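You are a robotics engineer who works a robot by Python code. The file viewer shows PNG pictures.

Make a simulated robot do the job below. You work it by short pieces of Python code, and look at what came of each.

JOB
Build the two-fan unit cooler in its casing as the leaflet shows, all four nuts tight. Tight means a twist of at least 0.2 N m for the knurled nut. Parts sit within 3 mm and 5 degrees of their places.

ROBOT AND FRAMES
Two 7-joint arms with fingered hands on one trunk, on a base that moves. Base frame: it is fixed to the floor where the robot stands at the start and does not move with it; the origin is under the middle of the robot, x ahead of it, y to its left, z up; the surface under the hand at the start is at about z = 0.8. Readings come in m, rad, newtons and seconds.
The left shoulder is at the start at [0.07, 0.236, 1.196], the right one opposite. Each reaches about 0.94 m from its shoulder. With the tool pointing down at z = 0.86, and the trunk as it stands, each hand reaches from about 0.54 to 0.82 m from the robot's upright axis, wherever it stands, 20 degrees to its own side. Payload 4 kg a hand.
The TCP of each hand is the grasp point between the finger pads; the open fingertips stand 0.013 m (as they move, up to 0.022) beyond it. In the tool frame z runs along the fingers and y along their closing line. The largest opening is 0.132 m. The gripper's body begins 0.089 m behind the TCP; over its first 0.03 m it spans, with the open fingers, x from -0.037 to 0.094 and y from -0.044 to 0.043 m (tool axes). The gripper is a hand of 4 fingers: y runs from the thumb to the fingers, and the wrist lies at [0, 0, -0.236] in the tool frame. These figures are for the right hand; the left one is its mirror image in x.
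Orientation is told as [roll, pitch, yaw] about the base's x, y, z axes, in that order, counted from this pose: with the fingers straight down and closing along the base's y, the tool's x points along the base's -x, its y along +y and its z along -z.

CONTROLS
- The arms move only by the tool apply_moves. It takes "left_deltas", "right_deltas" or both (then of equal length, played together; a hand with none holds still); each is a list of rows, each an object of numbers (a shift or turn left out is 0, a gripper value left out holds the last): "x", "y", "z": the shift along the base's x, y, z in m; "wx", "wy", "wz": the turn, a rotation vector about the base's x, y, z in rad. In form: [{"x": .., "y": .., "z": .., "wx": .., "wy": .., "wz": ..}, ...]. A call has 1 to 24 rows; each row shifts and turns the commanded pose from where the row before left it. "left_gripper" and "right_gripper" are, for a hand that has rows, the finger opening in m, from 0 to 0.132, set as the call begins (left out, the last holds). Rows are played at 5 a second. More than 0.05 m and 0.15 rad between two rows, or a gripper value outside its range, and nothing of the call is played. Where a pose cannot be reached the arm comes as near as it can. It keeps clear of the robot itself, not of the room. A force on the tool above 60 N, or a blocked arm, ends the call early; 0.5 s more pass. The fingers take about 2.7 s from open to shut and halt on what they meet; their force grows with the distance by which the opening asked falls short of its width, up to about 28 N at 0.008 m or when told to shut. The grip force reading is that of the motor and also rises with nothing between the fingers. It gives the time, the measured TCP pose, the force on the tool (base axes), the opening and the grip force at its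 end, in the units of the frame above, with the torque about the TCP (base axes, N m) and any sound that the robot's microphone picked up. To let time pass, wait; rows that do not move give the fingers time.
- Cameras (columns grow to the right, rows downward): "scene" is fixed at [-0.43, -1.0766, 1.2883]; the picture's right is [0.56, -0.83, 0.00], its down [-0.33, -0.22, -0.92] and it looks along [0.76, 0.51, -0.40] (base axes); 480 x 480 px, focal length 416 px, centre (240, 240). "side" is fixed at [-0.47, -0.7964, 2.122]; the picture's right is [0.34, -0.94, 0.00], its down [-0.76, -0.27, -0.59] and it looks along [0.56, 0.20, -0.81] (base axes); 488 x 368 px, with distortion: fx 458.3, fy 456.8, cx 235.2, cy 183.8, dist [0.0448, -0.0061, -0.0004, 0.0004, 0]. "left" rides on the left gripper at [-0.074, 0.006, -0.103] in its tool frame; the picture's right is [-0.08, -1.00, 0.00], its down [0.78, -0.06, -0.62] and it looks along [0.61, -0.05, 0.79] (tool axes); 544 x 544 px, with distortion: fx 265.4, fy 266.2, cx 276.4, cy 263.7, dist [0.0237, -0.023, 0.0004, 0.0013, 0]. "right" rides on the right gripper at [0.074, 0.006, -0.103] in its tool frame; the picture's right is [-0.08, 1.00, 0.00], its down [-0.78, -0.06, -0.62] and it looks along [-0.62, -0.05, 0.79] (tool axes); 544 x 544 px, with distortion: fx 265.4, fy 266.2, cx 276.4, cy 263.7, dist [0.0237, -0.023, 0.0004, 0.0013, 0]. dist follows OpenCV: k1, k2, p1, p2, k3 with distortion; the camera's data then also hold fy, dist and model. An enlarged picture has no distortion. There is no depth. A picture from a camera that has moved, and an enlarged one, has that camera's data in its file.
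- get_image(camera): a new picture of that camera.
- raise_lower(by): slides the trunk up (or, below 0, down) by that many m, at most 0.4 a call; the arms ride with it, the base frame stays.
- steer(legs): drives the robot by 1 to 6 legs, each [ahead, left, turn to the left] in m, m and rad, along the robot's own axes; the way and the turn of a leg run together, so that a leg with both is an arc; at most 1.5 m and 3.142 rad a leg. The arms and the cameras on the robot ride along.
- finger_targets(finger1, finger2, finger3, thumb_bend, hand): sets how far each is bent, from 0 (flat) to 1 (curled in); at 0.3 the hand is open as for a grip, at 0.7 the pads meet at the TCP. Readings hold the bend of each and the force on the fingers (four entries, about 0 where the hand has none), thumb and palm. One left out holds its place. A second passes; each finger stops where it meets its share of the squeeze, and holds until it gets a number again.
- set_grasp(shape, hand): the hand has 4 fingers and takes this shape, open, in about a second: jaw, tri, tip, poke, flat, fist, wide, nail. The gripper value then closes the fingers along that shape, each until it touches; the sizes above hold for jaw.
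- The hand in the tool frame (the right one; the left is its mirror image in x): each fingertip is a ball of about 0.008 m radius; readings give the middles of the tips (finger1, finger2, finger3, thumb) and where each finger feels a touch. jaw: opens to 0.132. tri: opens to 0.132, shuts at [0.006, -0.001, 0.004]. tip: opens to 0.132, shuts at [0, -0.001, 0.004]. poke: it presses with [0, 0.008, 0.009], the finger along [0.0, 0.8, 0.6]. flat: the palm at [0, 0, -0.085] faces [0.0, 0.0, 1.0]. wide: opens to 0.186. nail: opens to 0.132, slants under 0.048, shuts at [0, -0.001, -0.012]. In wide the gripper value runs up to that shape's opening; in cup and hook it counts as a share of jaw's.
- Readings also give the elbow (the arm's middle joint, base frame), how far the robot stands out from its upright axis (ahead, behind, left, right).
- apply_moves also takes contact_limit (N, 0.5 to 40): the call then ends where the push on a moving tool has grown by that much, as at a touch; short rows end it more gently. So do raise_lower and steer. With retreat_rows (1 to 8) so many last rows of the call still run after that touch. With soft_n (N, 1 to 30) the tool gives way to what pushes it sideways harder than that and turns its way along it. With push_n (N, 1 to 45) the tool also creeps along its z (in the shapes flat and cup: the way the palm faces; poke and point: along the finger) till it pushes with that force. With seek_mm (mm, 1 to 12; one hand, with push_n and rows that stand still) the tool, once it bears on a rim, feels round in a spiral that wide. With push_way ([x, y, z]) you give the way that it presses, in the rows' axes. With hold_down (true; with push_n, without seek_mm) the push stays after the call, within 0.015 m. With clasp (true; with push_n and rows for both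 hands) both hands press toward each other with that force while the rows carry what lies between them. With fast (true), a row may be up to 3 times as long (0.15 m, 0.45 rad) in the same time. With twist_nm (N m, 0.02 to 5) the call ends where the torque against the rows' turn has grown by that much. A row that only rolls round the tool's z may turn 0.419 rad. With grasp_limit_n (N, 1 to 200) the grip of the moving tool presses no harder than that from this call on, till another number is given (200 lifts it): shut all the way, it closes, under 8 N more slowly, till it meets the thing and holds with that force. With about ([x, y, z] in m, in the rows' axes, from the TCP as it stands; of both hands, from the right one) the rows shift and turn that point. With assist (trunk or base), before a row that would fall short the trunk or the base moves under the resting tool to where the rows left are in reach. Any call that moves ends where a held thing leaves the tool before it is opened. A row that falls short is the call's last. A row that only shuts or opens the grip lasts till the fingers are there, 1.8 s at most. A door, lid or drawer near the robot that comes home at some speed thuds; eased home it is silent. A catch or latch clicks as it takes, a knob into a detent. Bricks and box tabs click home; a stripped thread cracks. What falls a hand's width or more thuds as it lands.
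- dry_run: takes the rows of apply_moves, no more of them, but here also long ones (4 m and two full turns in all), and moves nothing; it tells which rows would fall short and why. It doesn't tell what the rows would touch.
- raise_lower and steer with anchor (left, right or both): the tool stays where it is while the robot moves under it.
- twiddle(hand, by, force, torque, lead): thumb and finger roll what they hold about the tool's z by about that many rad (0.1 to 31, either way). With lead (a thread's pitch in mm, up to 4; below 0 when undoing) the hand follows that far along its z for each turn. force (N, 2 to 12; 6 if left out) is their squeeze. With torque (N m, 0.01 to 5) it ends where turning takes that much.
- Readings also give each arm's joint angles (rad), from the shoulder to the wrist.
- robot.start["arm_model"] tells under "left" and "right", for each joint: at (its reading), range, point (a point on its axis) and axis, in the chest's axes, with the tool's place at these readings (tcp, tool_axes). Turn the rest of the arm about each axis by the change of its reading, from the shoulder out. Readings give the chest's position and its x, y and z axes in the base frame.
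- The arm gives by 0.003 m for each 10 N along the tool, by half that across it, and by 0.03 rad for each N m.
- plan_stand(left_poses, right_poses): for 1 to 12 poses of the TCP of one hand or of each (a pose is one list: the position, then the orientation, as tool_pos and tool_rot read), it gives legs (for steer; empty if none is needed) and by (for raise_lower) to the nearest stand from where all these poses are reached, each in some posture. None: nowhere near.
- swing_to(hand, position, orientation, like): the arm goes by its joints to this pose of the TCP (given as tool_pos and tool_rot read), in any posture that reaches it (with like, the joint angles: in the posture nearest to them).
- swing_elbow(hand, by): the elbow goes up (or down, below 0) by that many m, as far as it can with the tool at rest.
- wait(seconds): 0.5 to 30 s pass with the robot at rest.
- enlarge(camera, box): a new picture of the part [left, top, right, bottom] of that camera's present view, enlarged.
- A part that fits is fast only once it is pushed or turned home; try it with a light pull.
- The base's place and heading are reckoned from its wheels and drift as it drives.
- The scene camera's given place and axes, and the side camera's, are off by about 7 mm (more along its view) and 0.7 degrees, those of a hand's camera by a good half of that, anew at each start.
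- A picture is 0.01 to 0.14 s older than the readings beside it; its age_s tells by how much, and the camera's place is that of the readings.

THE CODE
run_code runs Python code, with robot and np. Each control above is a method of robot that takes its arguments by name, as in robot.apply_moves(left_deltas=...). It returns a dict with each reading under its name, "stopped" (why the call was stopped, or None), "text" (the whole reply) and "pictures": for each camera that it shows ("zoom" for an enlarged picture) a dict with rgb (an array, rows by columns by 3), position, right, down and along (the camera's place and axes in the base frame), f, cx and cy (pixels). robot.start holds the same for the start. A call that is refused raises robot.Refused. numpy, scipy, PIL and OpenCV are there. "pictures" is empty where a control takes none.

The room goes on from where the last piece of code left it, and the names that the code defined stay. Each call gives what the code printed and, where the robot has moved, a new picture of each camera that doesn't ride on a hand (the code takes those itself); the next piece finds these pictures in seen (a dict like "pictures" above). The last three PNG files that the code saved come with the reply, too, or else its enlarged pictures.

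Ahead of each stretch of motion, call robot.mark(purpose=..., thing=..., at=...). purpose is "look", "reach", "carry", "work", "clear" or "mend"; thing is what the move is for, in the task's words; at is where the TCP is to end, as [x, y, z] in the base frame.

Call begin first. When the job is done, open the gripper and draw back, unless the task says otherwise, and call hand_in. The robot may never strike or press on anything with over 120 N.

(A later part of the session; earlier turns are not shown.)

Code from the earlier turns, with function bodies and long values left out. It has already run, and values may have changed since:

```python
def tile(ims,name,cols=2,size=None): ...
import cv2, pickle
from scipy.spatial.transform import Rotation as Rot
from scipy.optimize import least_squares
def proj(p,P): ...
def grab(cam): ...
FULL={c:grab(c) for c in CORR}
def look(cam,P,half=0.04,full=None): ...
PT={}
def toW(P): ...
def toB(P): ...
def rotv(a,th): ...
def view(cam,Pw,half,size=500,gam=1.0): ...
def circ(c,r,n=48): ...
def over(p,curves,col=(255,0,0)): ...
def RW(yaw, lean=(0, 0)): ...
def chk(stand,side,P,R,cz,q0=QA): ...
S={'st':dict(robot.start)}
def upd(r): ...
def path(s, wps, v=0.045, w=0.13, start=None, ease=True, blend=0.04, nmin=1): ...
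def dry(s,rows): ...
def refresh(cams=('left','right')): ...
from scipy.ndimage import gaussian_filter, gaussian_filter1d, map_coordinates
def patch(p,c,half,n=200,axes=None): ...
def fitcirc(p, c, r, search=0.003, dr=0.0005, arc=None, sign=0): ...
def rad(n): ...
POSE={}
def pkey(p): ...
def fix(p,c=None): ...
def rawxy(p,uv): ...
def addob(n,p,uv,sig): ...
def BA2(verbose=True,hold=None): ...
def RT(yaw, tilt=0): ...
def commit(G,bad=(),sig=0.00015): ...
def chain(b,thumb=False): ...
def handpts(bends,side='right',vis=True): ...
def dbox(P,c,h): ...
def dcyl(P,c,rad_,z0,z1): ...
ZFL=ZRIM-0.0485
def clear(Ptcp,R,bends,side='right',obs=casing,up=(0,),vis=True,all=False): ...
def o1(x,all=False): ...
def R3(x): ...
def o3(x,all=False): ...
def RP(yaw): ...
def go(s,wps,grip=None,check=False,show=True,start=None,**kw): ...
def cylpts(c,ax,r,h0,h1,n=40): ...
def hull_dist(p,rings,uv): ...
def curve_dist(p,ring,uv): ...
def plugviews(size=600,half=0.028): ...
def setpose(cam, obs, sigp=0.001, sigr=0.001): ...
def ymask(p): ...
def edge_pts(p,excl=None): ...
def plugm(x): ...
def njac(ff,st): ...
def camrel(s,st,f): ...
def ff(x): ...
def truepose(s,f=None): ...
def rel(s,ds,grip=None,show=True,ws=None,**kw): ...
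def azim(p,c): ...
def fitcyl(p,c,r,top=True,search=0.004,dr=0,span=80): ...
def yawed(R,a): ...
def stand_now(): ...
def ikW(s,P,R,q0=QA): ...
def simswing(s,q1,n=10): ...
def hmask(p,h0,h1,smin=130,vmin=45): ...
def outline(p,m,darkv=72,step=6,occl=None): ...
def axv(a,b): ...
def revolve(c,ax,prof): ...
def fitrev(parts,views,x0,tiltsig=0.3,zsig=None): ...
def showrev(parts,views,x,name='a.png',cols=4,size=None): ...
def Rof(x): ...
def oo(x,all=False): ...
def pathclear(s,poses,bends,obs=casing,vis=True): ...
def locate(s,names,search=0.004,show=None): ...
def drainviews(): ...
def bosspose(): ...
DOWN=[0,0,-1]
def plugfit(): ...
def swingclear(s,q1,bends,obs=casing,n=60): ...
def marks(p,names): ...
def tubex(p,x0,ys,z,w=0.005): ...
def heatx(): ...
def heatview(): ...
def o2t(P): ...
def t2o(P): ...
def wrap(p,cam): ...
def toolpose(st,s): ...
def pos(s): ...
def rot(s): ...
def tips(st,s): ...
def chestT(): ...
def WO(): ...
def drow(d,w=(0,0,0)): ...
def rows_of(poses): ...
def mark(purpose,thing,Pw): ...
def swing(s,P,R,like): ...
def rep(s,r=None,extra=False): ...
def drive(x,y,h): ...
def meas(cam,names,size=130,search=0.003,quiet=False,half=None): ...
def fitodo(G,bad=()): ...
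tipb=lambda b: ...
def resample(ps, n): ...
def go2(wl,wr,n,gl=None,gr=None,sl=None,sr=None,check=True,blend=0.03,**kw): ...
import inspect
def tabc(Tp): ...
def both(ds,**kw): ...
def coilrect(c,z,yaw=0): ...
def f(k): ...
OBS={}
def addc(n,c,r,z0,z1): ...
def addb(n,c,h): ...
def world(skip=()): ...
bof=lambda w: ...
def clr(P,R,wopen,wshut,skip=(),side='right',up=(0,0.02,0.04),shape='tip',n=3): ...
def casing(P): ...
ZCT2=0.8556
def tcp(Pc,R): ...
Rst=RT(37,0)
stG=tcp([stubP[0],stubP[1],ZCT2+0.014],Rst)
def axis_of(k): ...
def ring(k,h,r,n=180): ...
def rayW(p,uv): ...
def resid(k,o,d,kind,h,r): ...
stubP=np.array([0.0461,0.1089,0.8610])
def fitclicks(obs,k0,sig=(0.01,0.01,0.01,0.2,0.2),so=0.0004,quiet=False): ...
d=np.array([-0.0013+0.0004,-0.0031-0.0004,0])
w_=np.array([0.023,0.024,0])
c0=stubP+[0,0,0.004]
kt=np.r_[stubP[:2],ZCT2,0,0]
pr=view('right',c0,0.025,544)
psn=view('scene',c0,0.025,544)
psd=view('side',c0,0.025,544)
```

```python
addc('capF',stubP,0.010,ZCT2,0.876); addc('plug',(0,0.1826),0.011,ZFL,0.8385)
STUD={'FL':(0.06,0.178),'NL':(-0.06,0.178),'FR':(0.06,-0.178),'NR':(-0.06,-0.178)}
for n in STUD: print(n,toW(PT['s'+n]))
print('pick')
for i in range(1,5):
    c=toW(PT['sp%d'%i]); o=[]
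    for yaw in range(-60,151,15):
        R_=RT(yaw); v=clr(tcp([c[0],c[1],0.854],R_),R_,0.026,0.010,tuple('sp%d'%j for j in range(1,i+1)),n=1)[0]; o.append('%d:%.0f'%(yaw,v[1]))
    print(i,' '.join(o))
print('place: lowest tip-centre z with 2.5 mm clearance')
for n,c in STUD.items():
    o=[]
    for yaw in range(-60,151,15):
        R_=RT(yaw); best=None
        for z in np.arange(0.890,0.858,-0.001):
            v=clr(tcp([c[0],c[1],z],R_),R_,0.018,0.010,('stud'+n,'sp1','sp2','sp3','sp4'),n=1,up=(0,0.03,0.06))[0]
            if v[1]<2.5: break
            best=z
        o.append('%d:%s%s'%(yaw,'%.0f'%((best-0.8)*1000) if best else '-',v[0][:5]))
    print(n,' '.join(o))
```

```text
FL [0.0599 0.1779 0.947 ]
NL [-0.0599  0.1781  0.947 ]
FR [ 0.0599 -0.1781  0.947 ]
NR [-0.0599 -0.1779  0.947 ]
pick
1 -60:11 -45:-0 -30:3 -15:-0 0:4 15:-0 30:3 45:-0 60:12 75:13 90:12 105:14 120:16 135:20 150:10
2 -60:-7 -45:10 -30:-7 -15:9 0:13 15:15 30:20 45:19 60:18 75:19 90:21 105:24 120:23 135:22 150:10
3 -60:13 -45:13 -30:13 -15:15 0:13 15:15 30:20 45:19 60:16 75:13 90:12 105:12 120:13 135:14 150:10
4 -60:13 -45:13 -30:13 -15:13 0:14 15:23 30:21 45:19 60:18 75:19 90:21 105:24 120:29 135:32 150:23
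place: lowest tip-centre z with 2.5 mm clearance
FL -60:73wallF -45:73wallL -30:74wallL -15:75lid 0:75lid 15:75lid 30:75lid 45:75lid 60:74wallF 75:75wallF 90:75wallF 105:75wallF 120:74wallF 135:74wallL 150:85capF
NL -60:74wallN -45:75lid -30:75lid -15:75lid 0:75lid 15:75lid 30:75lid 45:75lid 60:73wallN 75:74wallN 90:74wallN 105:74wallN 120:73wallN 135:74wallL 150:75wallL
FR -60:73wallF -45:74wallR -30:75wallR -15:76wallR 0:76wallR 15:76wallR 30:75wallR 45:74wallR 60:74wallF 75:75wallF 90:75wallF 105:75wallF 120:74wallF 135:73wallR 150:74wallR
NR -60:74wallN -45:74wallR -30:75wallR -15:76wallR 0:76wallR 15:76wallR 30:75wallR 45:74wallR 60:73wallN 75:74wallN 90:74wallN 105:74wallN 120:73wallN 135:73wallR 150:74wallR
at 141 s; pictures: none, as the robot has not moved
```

```python
LM=['nut1','nut2','nut3','nut4','bNL','bNR','bFL','jNR','jFR','jNL','jFL','sp1','sp2','sp3','sp4','lidNR','lidFR','lidNL','lidFL','brNR','brFR','brNL','brFL']
def bends_now(s): return list(S['st'][s+'_bend'])
def visible(s,names=None):
    f=fix(FULL[s]); o=toW(f['position']); H,r=handpts(bends_now(s),s); keep=H[:,2]>-0.095; H=H[keep]@rot(s).T+pos(s); r=r[keep]; out=[]
    for n in (names or LM):
        X=toW(PT[n]); d=X-o; L=np.linalg.norm(d); d/=L; q=toB(X)-f['position']; zc=q@f['along']
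        if zc<0.05 or L>0.36 or -d[2]<0.42: continue
        u=np.array([q@f['right'],q@f['down']])/zc
        if np.abs(u).max()>0.88 or u[1]>0.62: continue
        t=np.clip((H-o)@d,0,L); 
        if (np.linalg.norm(H-o-np.outer(t,d),axis=1)-r-0.003-0.004*t/L).min()<0: continue
        Pp=o+np.outer(np.linspace(0.03,L-0.014,60),d)
        if min(v.min() for k,v in world((n,'board','floor')+(('lid',) if n.startswith('lid') else ()))(Pp).items())<0.004: continue
        out.append(n)
    return out
def autoloc(s,extra=(),search=0.0035,maxn=6):
    FULL[s]=grab(s); POSE.pop(pkey(FULL[s]),None); o=toW(fix(FULL[s])['position'])
    ns=list(extra)+[n for n in sorted(visible(s),key=lambda n:np.linalg.norm(toW(PT[n])-o)) if n not in extra]
    return locate(s,ns[:maxn],search=search,show='l1.png')
def plan(s,wps,bends,skip=(),start=None,v=0.045,w=0.13,blend=0.03):
    ps=path(s,wps,start=start,v=v,w=w,blend=blend); c=pathclear(s,ps,bends,obs=world(skip)); t=dry(s,rows_of(ps)); print(len(ps)-1,'rows; clearance',c[:2],np.round(c[3],3),t); 
    return ps,c[0],'every row' in t
def play(s,ps,grip=None,**kw):
    a={s+'_deltas':rows_of(ps)}; a.update(kw)
    if grip is not None: a[s+'_gripper']=grip
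    r=upd(robot.apply_moves(**a)); rep(s); return r
R60=RT(60); ZSP=0.8548
def spG(i): c=toW(PT['sp%d'%i]); return tcp([c[0],c[1],ZSP],R60)
mark('clear','red cap (thermostat)',pos('right')+[0,0,0.06])
rel('right',[(0,0,-0.0005)],grip=0.030); print(S['st']['right_finger forces'])
P0=pos('right')
ps,c,ok=plan('right',[(P0+[0,0,0.055],Rst),(np.array([0.03,0.04,0.98]),RT(42)),(np.array([0.0,-0.22,0.98]),R60),(spG(1)+[0,0,0.07],R60),(spG(1),R60)],tipb(bof(0.030)),skip=('capF','sp1'))
```

```text
right t=142.0 [0.0472 0.1077 0.8754] yaw 36.9 lean (1.5,-1.0) F [ 0.3 -0.1 -0.8] T [-0.03 -0.02 -0.01] open 0.0306 grip 0.1 | stop: -
[0.0, 0.1, 0.1, 0.0, 0.0, 0.0]
14 rows; clearance (0.0128, 'wallR') [-0.006 -0.29   0.859] every row is in reach
at 142 s; pictures: scene, side
```

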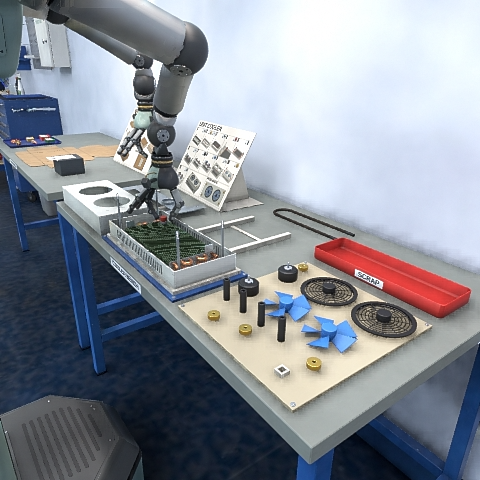

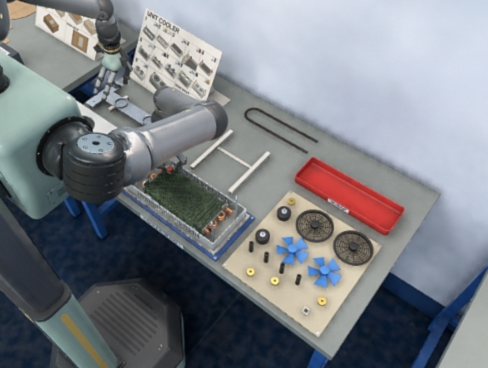

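```python
ps,c,ok=plan('right',[(P0+[0,0,0.055],Rst),(np.array([0.03,0.04,0.98]),RT(42)),(np.array([0.0,-0.22,0.98]),R60),(spG(1)+[0,0,0.07],R60),(spG(1)+[0,0,0.012],R60)],tipb(bof(0.030)),skip=('capF','sp1'))
assert ok and c>0.008
mark('reach','spacer 1',spG(1)); play('right',ps)
Pt,Rt=autoloc('right',['sp1']); print('to go',spG(1)-Pt)
tile([FULL['right']['rgb'],view('scene',stubP,0.05,544)['rgb']],'c.png',2)
```

```text
14 rows; clearance (0.013, 'coil') [0.047 0.108 0.882] every row is in reach
right t=145.3 [-0.0083 -0.2936  0.869 ] yaw 60.3 lean (-0.1,-0.2) F [0.1 1.1 0.2] T [-0.02  0.02 -0.02] open 0.0303 grip 0.1 | stop: -
right sp1 [1.1 0.9]; sp2 [1.2 0.8]; nut1 [1.2 1.2]; bNL [1.  1.1]; jNR [1.1 0.9]; jFR [1.3 1.3]
true [-0.0076 -0.2925  0.8687] read [-0.0083 -0.2936  0.869 ] res [ 0.01  0.07  0.13  0.11 -0.04 -0.24 -0.09 -0.02  0.04  0.1  -0.04 -0.07]
to go [ 0.0016  0.0027 -0.0094]
at 145 s; pictures: scene, side, l1.png, c.png
```

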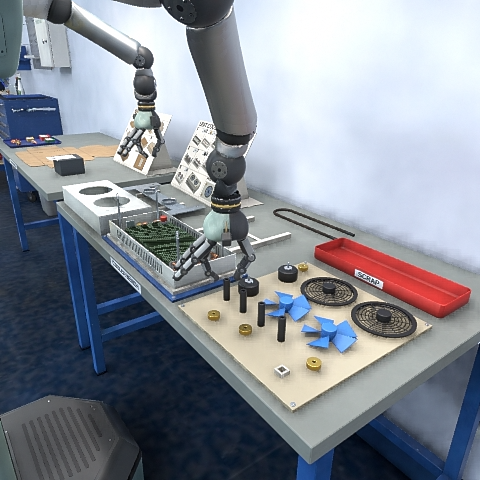

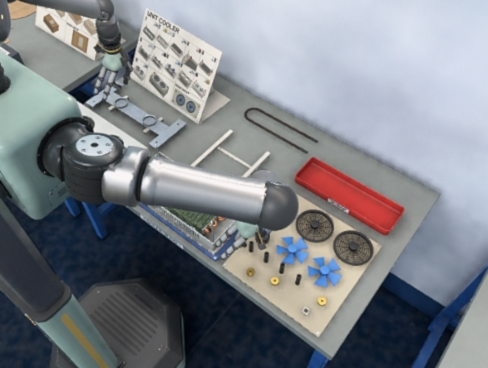

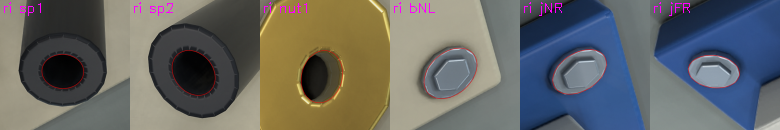

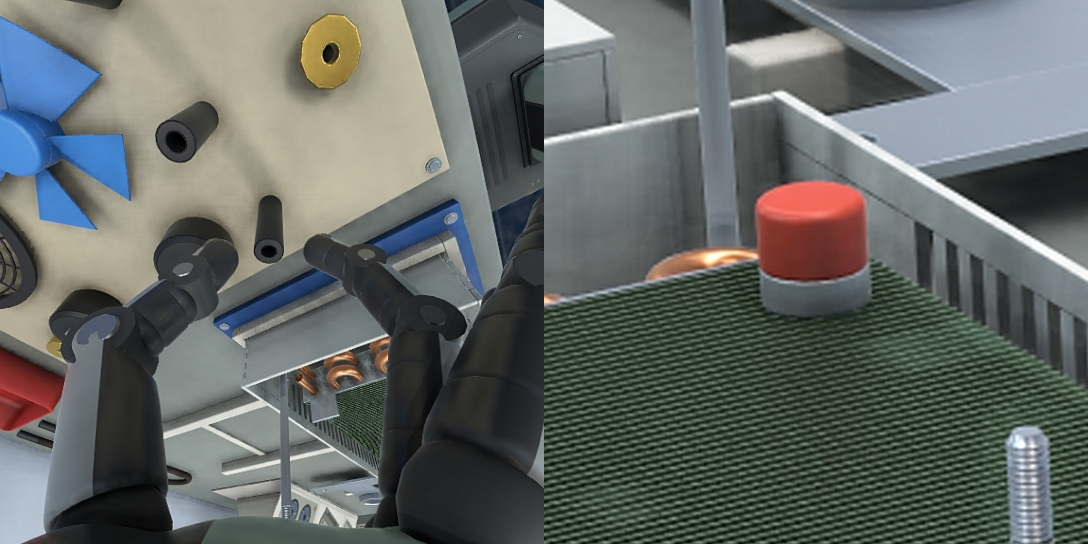

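```python
def pinch(s,d,pre,lim,n=2):
    rel(s,[np.array(d)*[1,1,0.45],np.array(d)*[0,0,0.55]] if n==2 else [np.array(d)/n]*n,grip=pre)
    rel(s,[(0,0,0)],grip=0.0,grasp_limit_n=lim,show=False); rep(s,extra=True)
pinch('right',spG(1)-Pt,0.021,9)
c=toW(PT['sp1']); refresh(('right',))
ks=np.r_[c[:2],0.8105,0,0]
tile([over(p,[ring(ks,0,0.007),ring(ks,0.05,0.007)]) for p in (view('right',c-[0,0,0.02],0.035,500),view('scene',c-[0,0,0.022],0.035,500))],'c.png',2)
```

```text
right t=146.9 [-0.0049 -0.2903  0.8589] yaw 60.2 lean (-0.2,-0.2) F [-0.4 -0.4 -0.2] T [-0.02 -0.02  0.  ] open 0.0203 grip 0.0 | stop: -
right t=148.2 [-0.0047 -0.2897  0.859 ] yaw 60.3 lean (-0.2,-0.2) F [0.9 0.5 0. ] T [0.01 0.   0.04] open 0.0089 grip 3.7 | stop: -
   q [1.28, 1.05, -2.12, 1.72, -0.78, -0.25, -0.43] cz 1.4431 ff [0.0, 3.5, 0.0, 0.0, 3.6, 0.1] tips(mm) [[22.8, 94.8, -5.2], [0.7, 10.5, 3.8], [-23.0, 94.6, -6.7], [-0.9, -14.2, 3.1]]
   meanF [0.1 0.2 0.1]   touch [None, [3.3, 4.5, 5.1], None, [3.3, -6.8, 2.6]]
at 148 s; pictures: scene, side, c.png
```

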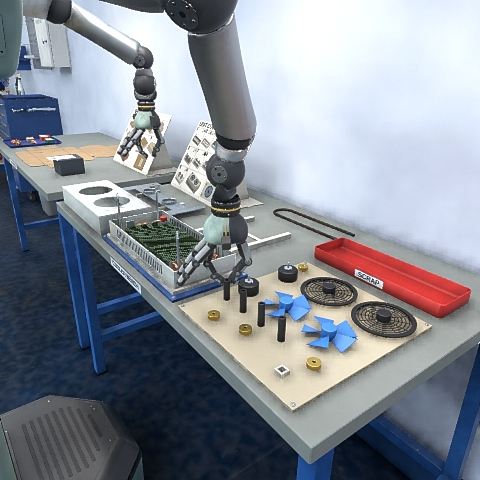

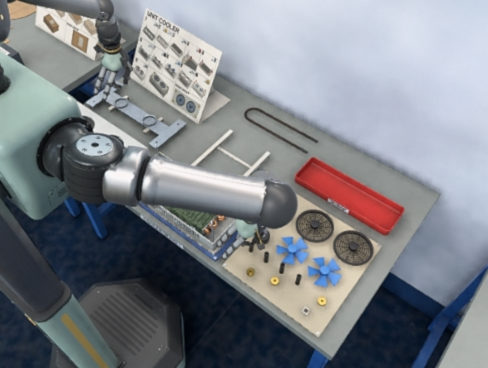

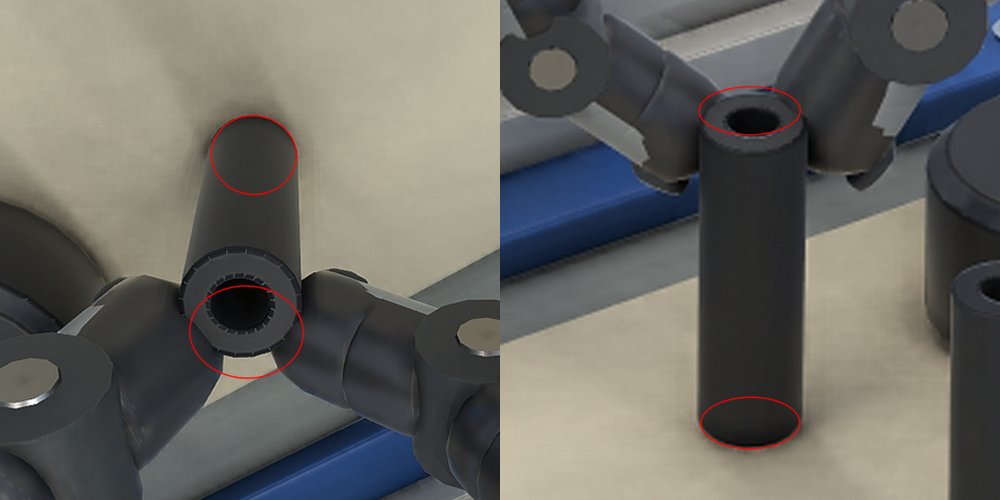

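```python
Pt2,Rt2=locate('right',['sp2','nut1','bNL','jNR','jFR'],show='l1.png')
print('moved',Pt2-Pt,'err in tool',Rt2.T@(Pt2-spG(1)))
p=view('right',c,0.015,500); cc,rr,sc=fitcirc(p,c+[-0.002,-0.003,0],0.0034,0.004,dr=0.0003); print('top',cc,'in tool',Rt2.T@(cc-Pt2))
H=np.array(S['st']['right_fingertips']); tp=H@Rt2.T+Pt2
im=over(p,[circ(cc,rr)]); p2=view('right',c-[0,0,0.005],0.03,700)
im2=over(p2,[circ(tp[1],0.008),circ(tp[3],0.008),np.array([Pt2+Rt2@[0,-0.03,0.0045],Pt2+Rt2@[0,0.03,0.0045]])])
tile([im,im2],'c.png',2)
```

```text
right sp2 [ 0.  -0.4]; nut1 [0.2 0. ]; bNL [ 0.2 -0.2]; jNR [ 0.3 -0.5]; jFR [-0.1 -0.5]
true [-0.0043 -0.2873  0.8588] read [-0.0047 -0.2897  0.859 ] res [ 0.13  0.15 -0.06 -0.22 -0.11 -0.03  0.05  0.07  0.    0.02]
moved [ 0.0033  0.0052 -0.0099] err in tool [-0.003  -0.0002  0.0005]
top [-0.007  -0.2938  0.8604] in tool [ 0.007  -0.0009 -0.0016]
at 148 s; pictures: l1.png, c.png
```

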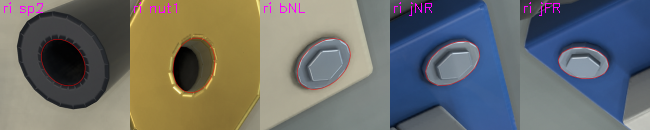

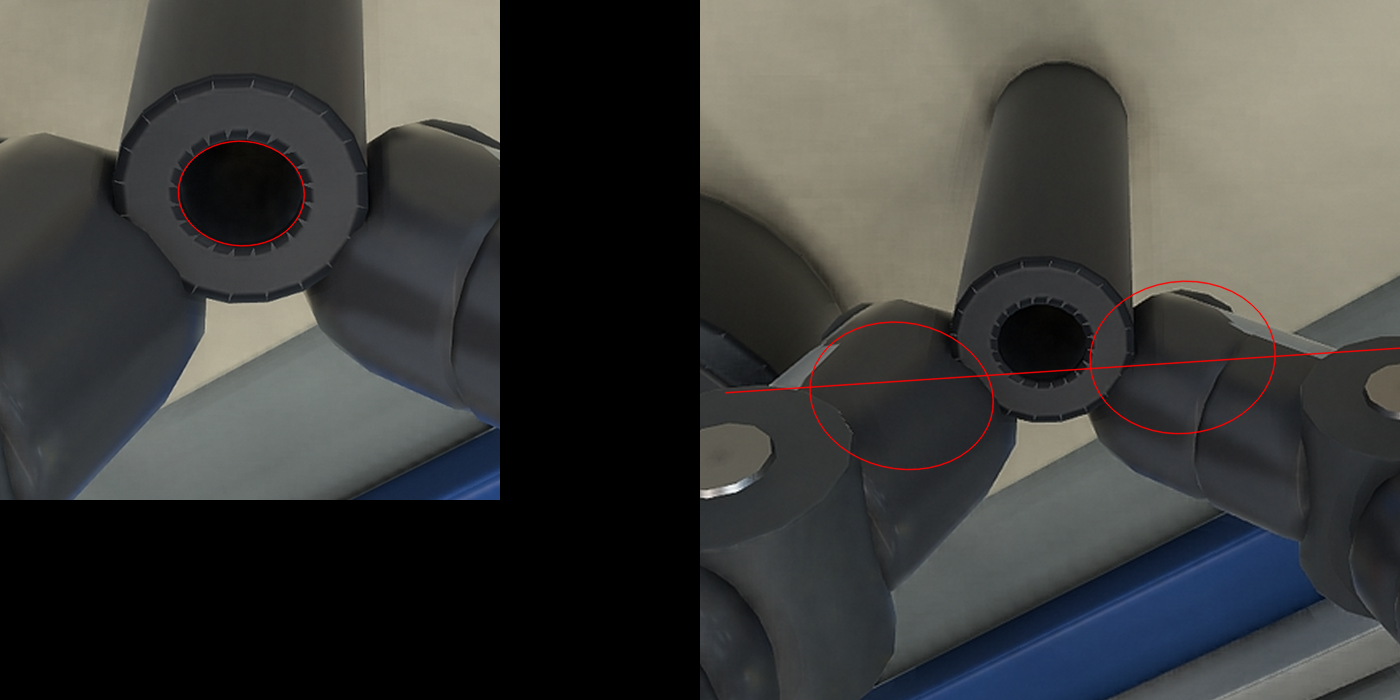

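```python
mark('mend','spacer 1: centre the pinch',spG(1))
d=spG(1)-Pt2; print(d)
rel('right',[d*0.5,d*0.5],grip=0.019)
Pt,Rt=autoloc('right',['sp1']); print('to go (tool)',Rt.T@(spG(1)-Pt),'moved',Pt-Pt2)
p2=view('right',c-[0,0,0.02],0.035,500)
tile([over(p,[ring(ks,0,0.007),ring(ks,0.05,0.007)]) for p in (p2,view('scene',c-[0,0,0.022],0.035,500))],'c.png',2)
```

```text
[-0.0017 -0.0025  0.0005]
right t=149.1 [-0.0057 -0.2909  0.8602] yaw 60.3 lean (-0.2,-0.2) F [-0.8 -0.2  0.4] T [0.01 0.03 0.  ] open 0.0129 grip 0.1 | stop: -
right sp1 [-0.8 -2.5]; sp2 [ 0.2 -1. ]; nut1 [ 0.3 -0.7]; bNL [ 0.2 -0.9]; jFR [ 0.3 -0.8]
true [-0.0061 -0.291   0.8603] read [-0.0057 -0.2909  0.8602] res [ 0.09  1.41  0.14 -0.01 -0.08 -0.23 -0.12 -0.05 -0.01 -0.16]
to go (tool) [-0.0012  0.0005  0.001 ] moved [-0.0018 -0.0037  0.0015]
at 149 s; pictures: scene, side, l1.png, c.png
```

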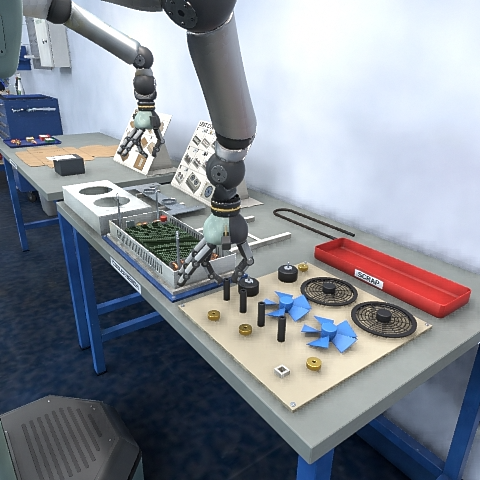

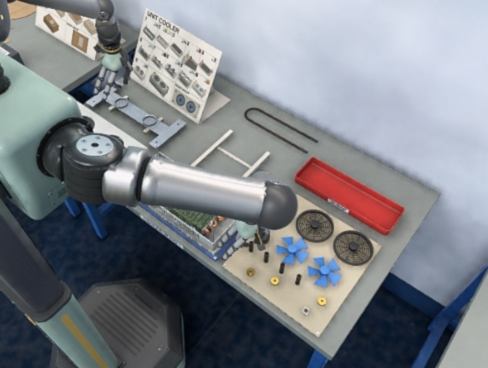

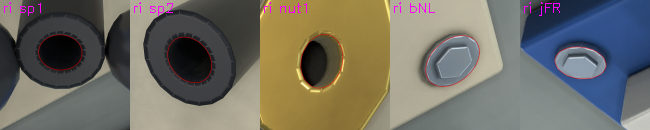

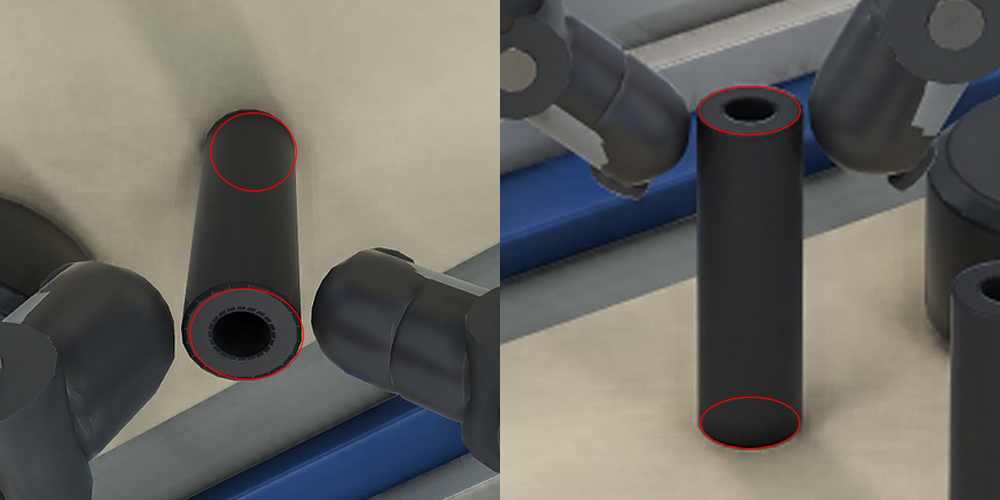

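```python
import time
Pt,Rt=autoloc('right',['sp1']); print('to go (tool)',Rt.T@(spG(1)-Pt),'moved',Pt-Pt2)
print({k:v for k,v in FULL['right'].items() if k not in('rgb',)}.keys(), FULL['right'].get('age_s'))
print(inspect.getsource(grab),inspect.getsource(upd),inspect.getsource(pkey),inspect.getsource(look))
```

```text
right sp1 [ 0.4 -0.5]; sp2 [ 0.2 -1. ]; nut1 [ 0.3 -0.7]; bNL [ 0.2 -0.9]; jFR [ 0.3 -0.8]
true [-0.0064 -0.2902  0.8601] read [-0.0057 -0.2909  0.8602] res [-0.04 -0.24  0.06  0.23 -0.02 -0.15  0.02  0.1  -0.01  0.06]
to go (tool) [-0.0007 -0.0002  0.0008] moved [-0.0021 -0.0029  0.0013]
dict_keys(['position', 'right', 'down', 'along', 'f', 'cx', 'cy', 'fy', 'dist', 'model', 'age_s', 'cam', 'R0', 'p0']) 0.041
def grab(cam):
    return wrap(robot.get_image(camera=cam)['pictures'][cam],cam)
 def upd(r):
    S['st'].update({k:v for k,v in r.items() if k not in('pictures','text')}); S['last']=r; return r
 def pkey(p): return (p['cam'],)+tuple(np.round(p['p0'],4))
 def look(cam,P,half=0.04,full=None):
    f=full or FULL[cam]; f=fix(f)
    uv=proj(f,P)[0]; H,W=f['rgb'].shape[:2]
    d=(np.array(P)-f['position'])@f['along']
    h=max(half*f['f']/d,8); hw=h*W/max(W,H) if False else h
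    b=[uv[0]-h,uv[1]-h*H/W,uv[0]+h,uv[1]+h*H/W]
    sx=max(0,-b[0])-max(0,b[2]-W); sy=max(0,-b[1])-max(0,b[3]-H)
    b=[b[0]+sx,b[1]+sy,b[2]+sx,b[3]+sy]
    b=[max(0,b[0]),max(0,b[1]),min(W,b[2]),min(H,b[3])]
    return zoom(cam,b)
at 149 s; pictures: l1.png
```

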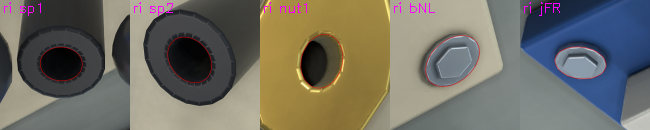

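```python
def settle(t=0.9): time.sleep(t)
mark('reach','spacer 1',spG(1))
d=spG(1)-Pt
rel('right',[d,(0,0,0)],grip=0.0,grasp_limit_n=7.5,show=False); rel('right',[(0,0,0)],show=False); rep('right',extra=True); settle()
refresh(('right',))
tile([over(p,[ring(ks,0,0.007),ring(ks,0.05,0.007)]) for p in (view('right',c-[0,0,0.02],0.035,500),view('scene',c-[0,0,0.022],0.035,500))],'c.png',2)
```

```text
right t=151.0 [-0.0057 -0.2909  0.859 ] yaw 60.3 lean (-0.2,-0.2) F [ 0.1  0.  -0.1] T [-0.01  0.01 -0.02] open 0.0135 grip 7.9 | stop: -
   q [1.28, 1.06, -2.12, 1.73, -0.78, -0.25, -0.44] cz 1.4431 ff [0.0, 5.5, 0.0, 0.0, 5.5, 0.0] tips(mm) [[23.3, 87.6, -1.2], [-0.1, 12.8, 3.6], [-22.8, 90.2, -1.7], [-0.2, -15.5, 2.5]]
   meanF [0.1 0.3 0.6]   touch [None, [-0.2, 6.3, 4.1], None, [0.7, -8.3, 3.7]]
at 151 s; pictures: scene, side, c.png
```

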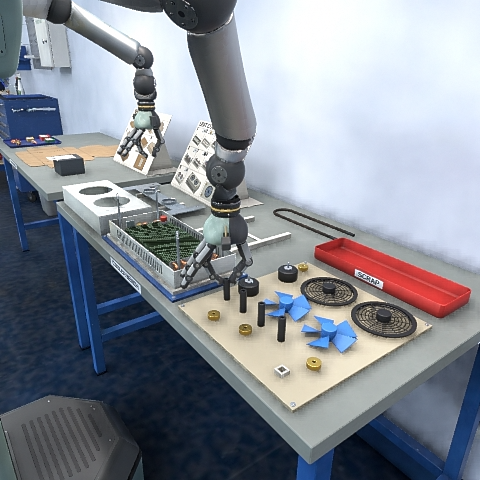

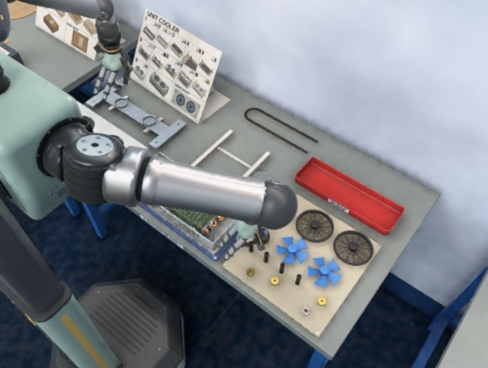

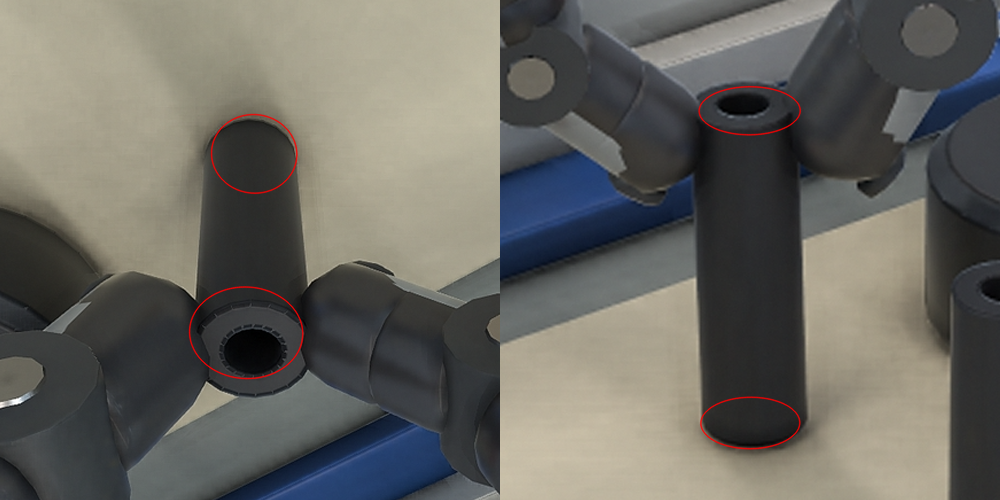

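```python
HELD={'right':None,'left':None}
if '_handpts0' not in globals(): _handpts0=handpts
def handpts(bends,side='right',vis=True):
    P,r=_handpts0(bends,side,vis); h=HELD[side]
    return (P,r) if h is None else (np.r_[P,h[0]],np.r_[r,h[1]])
def held_sp(): z=np.linspace(0.006,0.042,7); return (np.c_[0*z,0*z-0.001,z],np.full(7,0.007))
HELD['right']=held_sp(); del OBS['sp1']
BSP=[0.25,bof(0.0135),0.25,bof(0.0135)]
def studG(n,zb): return tcp([STUD[n][0],STUD[n][1],zb+0.0443],R60)
P0=pos('right'); H_=studG('NR',0.959)
ps,c_,ok=plan('right',[(P0+[0,0,0.11],R60),(H_+[0.018,-0.035,0.008],R60),(H_+[0,0,0.004],R60),(H_,R60)],BSP,skip=('board',),v=0.035,blend=0.025)
assert ok and c_>0.008
mark('carry','spacer 1',studG('NR',0.832)); play('right',ps); settle(); rep('right',extra=True)
def studviews(n,z=0.962,half=0.035):
    refresh(('right',)); c=np.r_[STUD[n],z]; return [view(cam,c,half,544) for cam in ('right','scene','side')]
PV=studviews('NR',0.975,0.04); tile([p['rgb'] for p in PV]+[FULL['right']['rgb']],'c.png',2)
```

```text
9 rows; clearance (0.0115, 'studNR') [-0.061 -0.178  1.008] every row is in reach
right t=153.3 [-0.0637 -0.1749  1.0075] yaw 59.9 lean (0.2,-0.0) F [0.6 0.2 1. ] T [ 0.   -0.03  0.02] open 0.0135 grip 7.7 | stop: -
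right t=153.3 [-0.0637 -0.1749  1.0075] yaw 59.9 lean (0.2,-0.0) F [0.6 0.2 1. ] T [ 0.   -0.03  0.02] open 0.0135 grip 7.7 | stop: -
   q [1.54, 1.03, -2.02, 2.3, -1.21, -0.32, 0.18] cz 1.445 ff [0.1, 5.5, 0.0, 0.0, 5.4, 0.0] tips(mm) [[23.0, 78.3, 4.3], [-0.5, 12.8, 4.8], [-23.5, 86.1, -0.2], [-0.2, -15.5, 2.5]]
   touch [None, [-0.8, 6.2, 4.4], None, [0.5, -8.0, 2.6]]
at 153 s; pictures: scene, side, c.png
```

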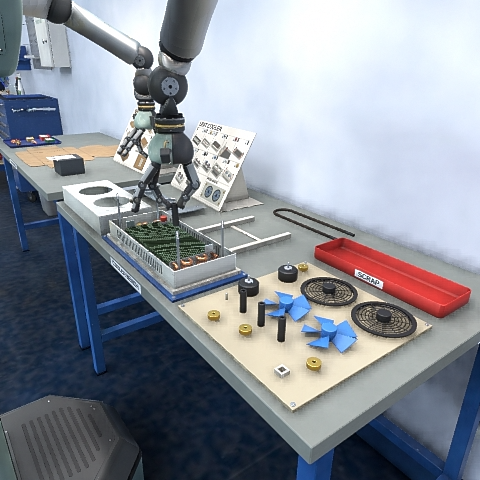

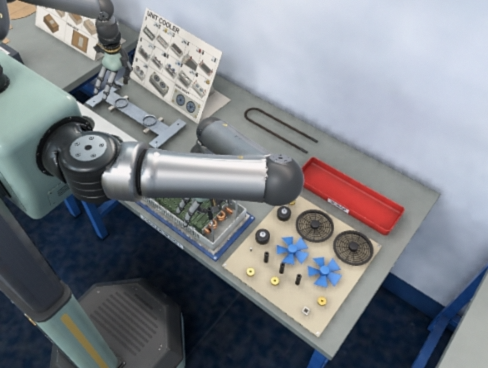

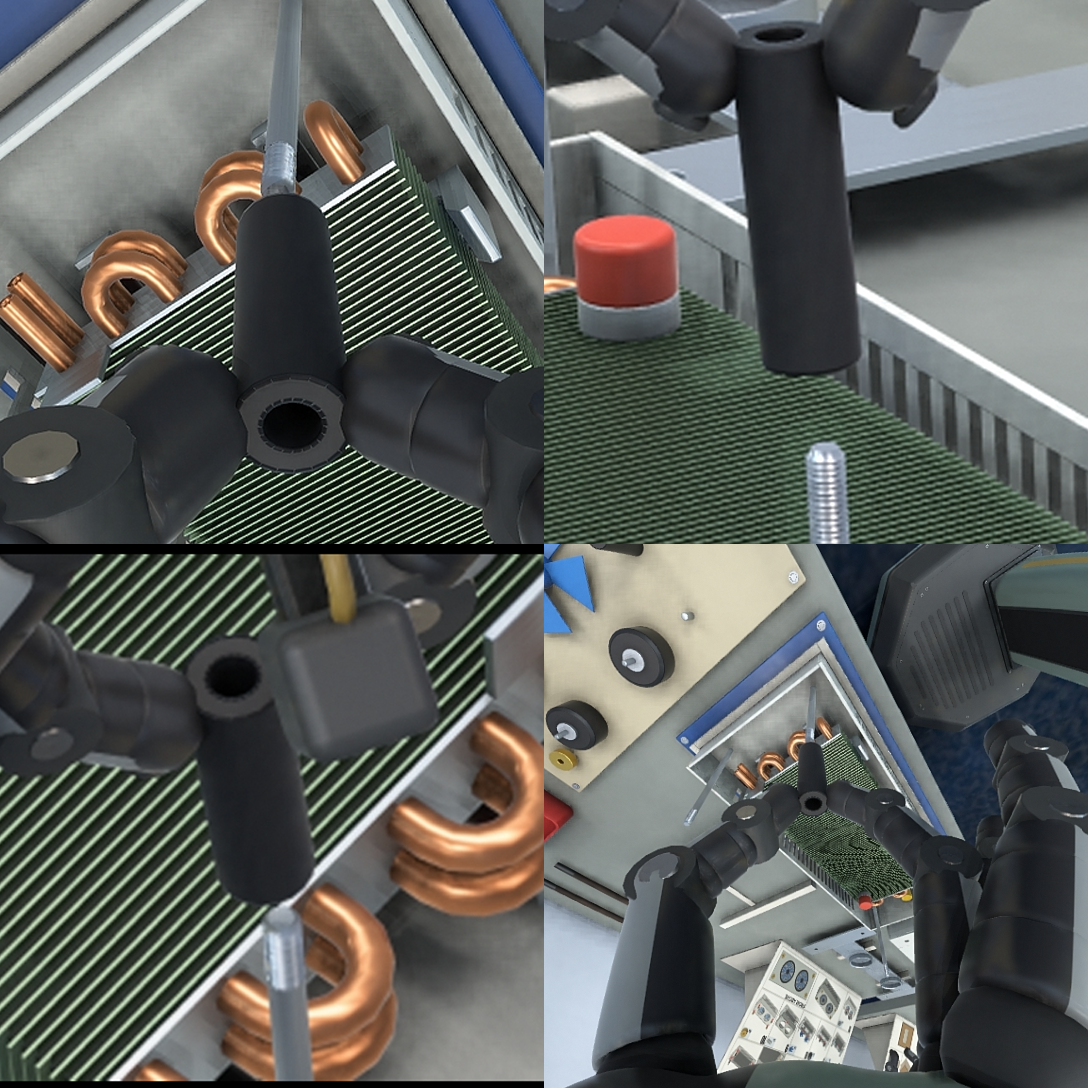

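```python
from scipy.ndimage import gaussian_filter1d
def pj(p,X): return proj(fix(p),toB(np.atleast_2d(X)))
def samples(p,k,spec):
    # spec: list of ('s',h0,h1,r,n) or ('c',h,r,side,span,n); side +1: arc toward the camera, -1: away
    o=toW(fix(p)['position']); a=axis_of(k); out=[]
    for sp in spec:
        if sp[0]=='s':
            _,h0,h1,r,n=sp
            for h in np.linspace(h0,h1,n):
                C=k[:3]+a*h; v=o-C; v-=a*(v@a); D=np.linalg.norm(v); v/=D; t=np.cross(a,v); cs=r/D
                for sg in (1,-1):
                    e=v*cs+sg*t*np.sqrt(1-cs*cs); X=C+r*e; uv=pj(p,[X,X+a*0.0005,X+e*0.0005]); out.append((uv,'s',0,r))
        else:
            _,h,r,side,span,n=sp; C=k[:3]+a*h; v=o-C; v-=a*(v@a); v/=np.linalg.norm(v); t=np.cross(a,v)
            for an in np.radians(np.linspace(-span,span,n)):
                e=side*v*np.cos(an)+t*np.sin(an); X=C+r*e; uv=pj(p,[X,X+np.cross(a,e)*0.0005,X+e*0.0005]); out.append((uv,'c',h,r))
    return out
def edges(p,k,spec,srch,pol=1,chan=None,tl=6,thr=0.02):
    im=np.asarray(p['rgb'],float); g=np.log(im.mean(-1)+20) if chan is None else chan(im); H_,W_=g.shape; out=[]
    for uv,kind,h,r in samples(p,k,spec):
        t=uv[1]-uv[0]; t/=np.linalg.norm(t); n=np.array([-t[1],t[0]]); n*=np.sign(n@(uv[2]-uv[0]))
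        s=np.arange(-srch-3,srch+3.01,0.5); tt=np.arange(-tl,tl+1); Q=uv[0]+s[:,None,None]*n+tt[None,:,None]*t
        if Q.min()<1 or Q[...,0].max()>W_-2 or Q[...,1].max()>H_-2: continue
        pr_=map_coordinates(g,[Q[...,1],Q[...,0]],order=1).mean(1); d=gaussian_filter1d(pr_,2.5,order=1)*2; d=d*pol if pol else np.abs(d); d[:6]=0; d[-6:]=0
        i=d.argmax()
        if d[i]>thr: out.append((p,[uv[0]+s[i]*n],kind,h,r))
    return out
def autofit(views,k0,specs,srchs=(22,8,4),pol=1,chan=None,so=0.0003,sig=(0.01,0.01,0.01,0.2,0.2),thr=0.02,draw=None,name='c.png'):
    k=np.array(k0,float); kp=k.copy()
    for j,sr in enumerate(srchs):
        obs=[]
        for i,p in enumerate(views): obs+=edges(p,k,specs[i] if isinstance(specs,dict) else specs,sr,pol,chan,thr=thr)
        k=fitclicks2(obs,k,kp,sig,so)
    if draw:
        ims=[]
        for p in views:
            im=over(p,draw(k))
            for q,uv,*_ in obs:
                if q is p: cv2.circle(im,(int(round(uv[0][0])),int(round(uv[0][1]))),2,(0,255,255),-1)
            ims.append(im)
        tile(ims,name,len(ims))
    print('base',k[:3],'tilt deg',np.round(np.degrees(k[3:5]),1),'sd',FITSD,'n',len(obs),'rms %.2f'%FITRMS); return k
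def fitclicks2(obs,k,k0,sig,so):
    global FITSD,FITRMS
    pics=[]
    for o_ in obs:
        if not any(o_[0] is q for q in pics): pics.append(o_[0])
    n=len(pics); O=[];D=[];I=[];K=[];Hh=[];Rr=[]
    for p,uvs,kind,h,r in obs:
        for uv in uvs:
            o,d=rayW(p,uv); O.append(o);D.append(d);I.append([i for i,q in enumerate(pics) if q is p][0]);K.append(kind=='s');Hh.append(h);Rr.append(r)
    O,D,I,K,Hh,Rr=map(np.array,(O,D,I,K,Hh,Rr))
    def f(x):
        k=x[:5]; o=O+x[5:].reshape(n,3)[I]; a=axis_of(k); nn=np.cross(D,a); nn/=np.linalg.norm(nn,axis=1)[:,None]; rs=np.abs(((o-k[:3])*nn).sum(1))-Rr
        C=k[:3]+np.outer(Hh,a); da=D@a; X=o+D*(((C-o)@a)/da)[:,None]; e=X-C; rho=np.linalg.norm(e,axis=1); e/=rho[:,None]; m=np.cross(np.cross(a,e),D); m/=np.linalg.norm(m,axis=1)[:,None]
        rc=(rho-Rr)*np.abs((m*e).sum(1))
        return np.r_[np.where(K,rs,rc)/0.00015,(k-k0)/np.array(sig),x[5:]/so]
    s=least_squares(f,np.r_[k,np.zeros(3*n)],x_scale=[0.001]*3+[0.03]*2+[0.0005]*(3*n),loss='soft_l1',f_scale=1.5)
    s=least_squares(f,s.x,x_scale=[0.001]*3+[0.03]*2+[0.0005]*(3*n),loss='cauchy',f_scale=2)
    FITSD=np.round(np.sqrt(np.abs(np.diag(np.linalg.pinv(s.jac.T@s.jac))))[:5]*[1000,1000,1000,57,57],2); FITRMS=np.median(np.abs(s.fun[:len(O)]))*0.15; return s.x[:5]
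Pt,Rt=autoloc('right'); 
SPEC_SP=[('s',0.002,0.032,0.007,10),('c',0.0003,0.0068,1,65,9)]
def spfit(n,Pt,Rt,zc=0.975,half=0.04):
    c=np.r_[STUD[n],zc]; PV=[view(cam,c,half,544) for cam in ('right','scene','side')]; ks=np.r_[STUD[n],0.947,0,0]
    k0=np.r_[Pt+Rt@[0,-0.001,0.0488],0,0]
    return autofit(PV,k0,SPEC_SP,draw=lambda k:[ring(k,0,0.007),ring(k,0.05,0.007),ring(k,0.05,0.0034),ring(ks,0,0.002),ring(ks,-0.0015,0.003),ring(ks,-0.018,0.003)])
k=spfit('NR',Pt,Rt)
```

```text
right sp1 [ 3.5 -0.1]; jNR [0.  0.4]; bNL [-0.   0.5]; jFR [-0.4  0.2]
true [-0.0627 -0.175   1.0075] read [-0.0637 -0.1749  1.0075] res [ 2.32 -1.58 -0.08  0.08 -0.24 -0.01 -0.15  0.51]
base [-0.0623 -0.1787  0.9644] tilt deg [-1.2  3.4] sd [0.28 0.35 0.44 0.66 0.93] n 78 rms 0.09
at 153 s; pictures: l1.png, c.png
```

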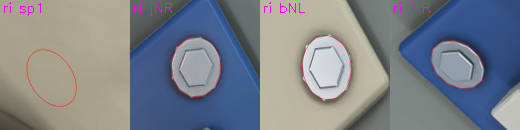

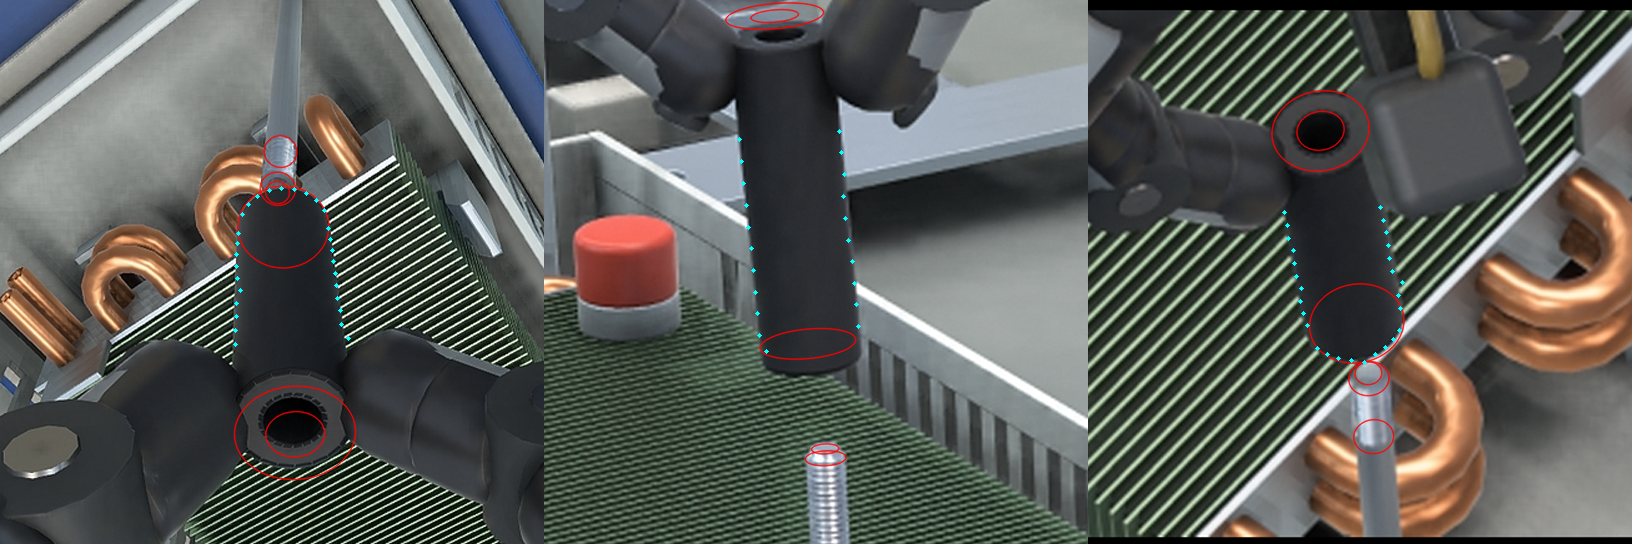

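```python
LM.remove('sp1'); Pt,Rt=autoloc('right')
SPEC_SP=[('s',0.002,0.032,0.007,10),('c',0.0003,0.0068,1,65,9),('c',0.0497,0.0035,1,165,12)]
def spfit(n,Pt,Rt,zc=0.982,half=0.04):
    c=np.r_[STUD[n],zc]; PV=[view(cam,c,half,544) for cam in ('right','scene','side')]; ks=np.r_[STUD[n],0.947,0,0]
    k0=np.r_[Pt+Rt@[0,-0.001,0.0488],0,0]
    return autofit(PV,k0,SPEC_SP,srchs=(26,14,7,4),thr=0.012,sig=(0.005,0.005,0.002,0.1,0.1),draw=lambda k:[ring(k,0,0.007),ring(k,0.05,0.007),ring(ks,0,0.002),ring(ks,-0.0015,0.003),ring(ks,-0.018,0.003)])
k=spfit('NR',Pt,Rt); print('top in tool',Rt.T@(k[:3]+axis_of(k)*0.05-Pt))
```

```text
right jNR [0.  0.4]; bNL [-0.   0.5]; jFR [-0.4  0.2]
true [-0.0623 -0.1748  1.0085] read [-0.0637 -0.1749  1.0075] res [ 0.01 -0.03 -0.03 -0.01  0.02  0.05]
base [-0.0613 -0.1774  0.962 ] tilt deg [-1.2  2.9] sd [0.23 0.32 0.33 0.1  0.12] n 116 rms 0.10
top in tool [ 0.0001 -0.0001 -0.0034]
at 153 s; pictures: l1.png, c.png
```

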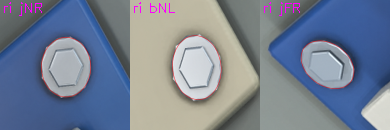

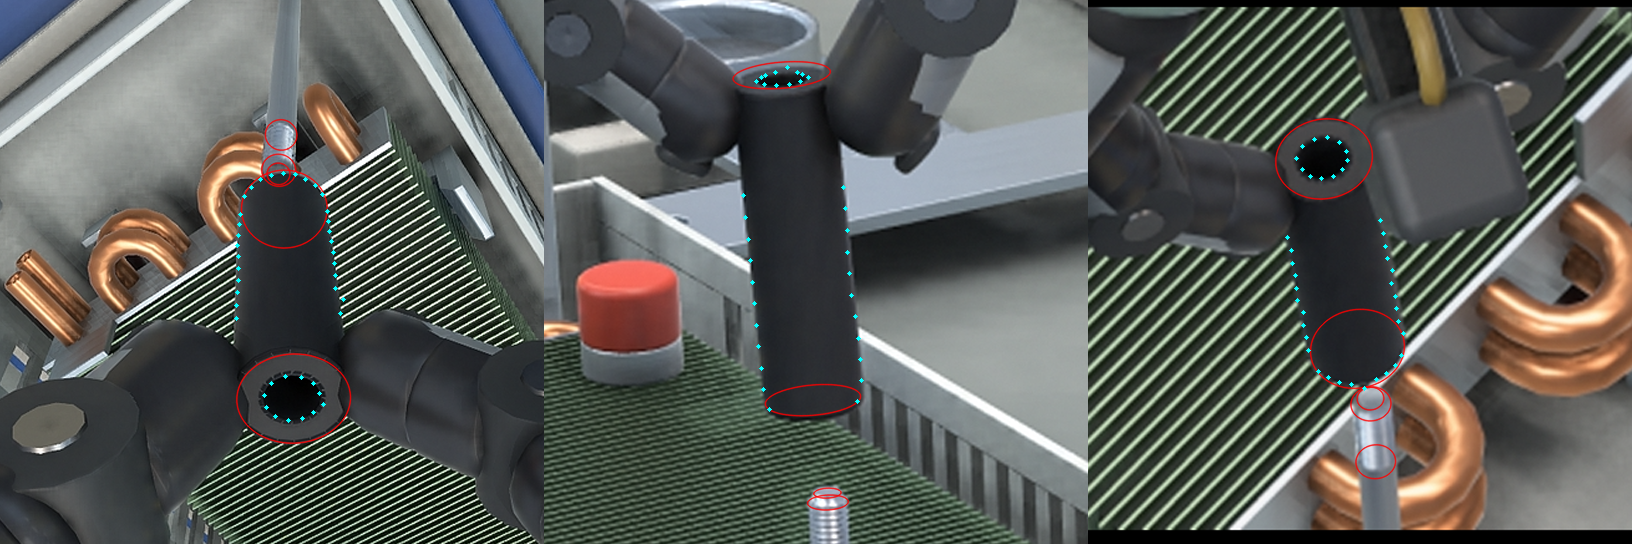

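```python
def align(k,Pt,target):
    a=axis_of(k); w=np.array([a[1],-a[0],0]); b=k[:3]-Pt; Rw=Rot.from_rotvec(w).as_matrix(); return np.array(target)-Rw@b-Pt,w
def thread(n,k,Pt):
    d,w=align(k,Pt,np.r_[toW(PT['s'+n])[:2],0.953]); print('d',d,'w',w)
    rel('right',[d*[0.5,0.5,0.4],d*[0.5,0.5,0.4],d*[0,0,0.2],(0,0,-0.002),(0,0,-0.002),(0,0,-0.002),(0,0,-0.002),(0,0,-0.003),(0,0,-0.004),(0,0,-0.005)],ws=[w/2,w/2]+[(0,0,0)]*8,contact_limit=2.5,show=False); rep('right',extra=True)
thread('NR',k,Pt); settle()
PV=studviews('NR',0.955,0.04); tile([p['rgb'] for p in PV],'c.png',3)
```

```text
d [ 0.0023 -0.0028 -0.0089] w [0.0502 0.0201 0.    ]
right t=155.3 [-0.0591 -0.179   0.9946] yaw 59.8 lean (1.0,-2.8) F [-0.3  0.2  1.7] T [0.02 0.04 0.  ] open 0.0136 grip 7.9 | stop: stopped in row 7 (right hand): the force on the tool changed by as much as was asked; the commanded pose now l
   q [1.5, 1.08, -2.02, 2.24, -1.14, -0.3, 0.06] cz 1.4448 ff [0.1, 6.1, 0.0, 0.1, 6.2, 0.0] tips(mm) [[23.0, 78.3, 4.3], [-0.5, 12.8, 4.8], [-23.5, 86.1, -0.2], [-0.3, -14.7, 1.6]]
   touch [None, [-1.7, 7.1, 4.1], None, [0.7, -8.0, 3.4]]
at 155 s; pictures: scene, side, c.png
```

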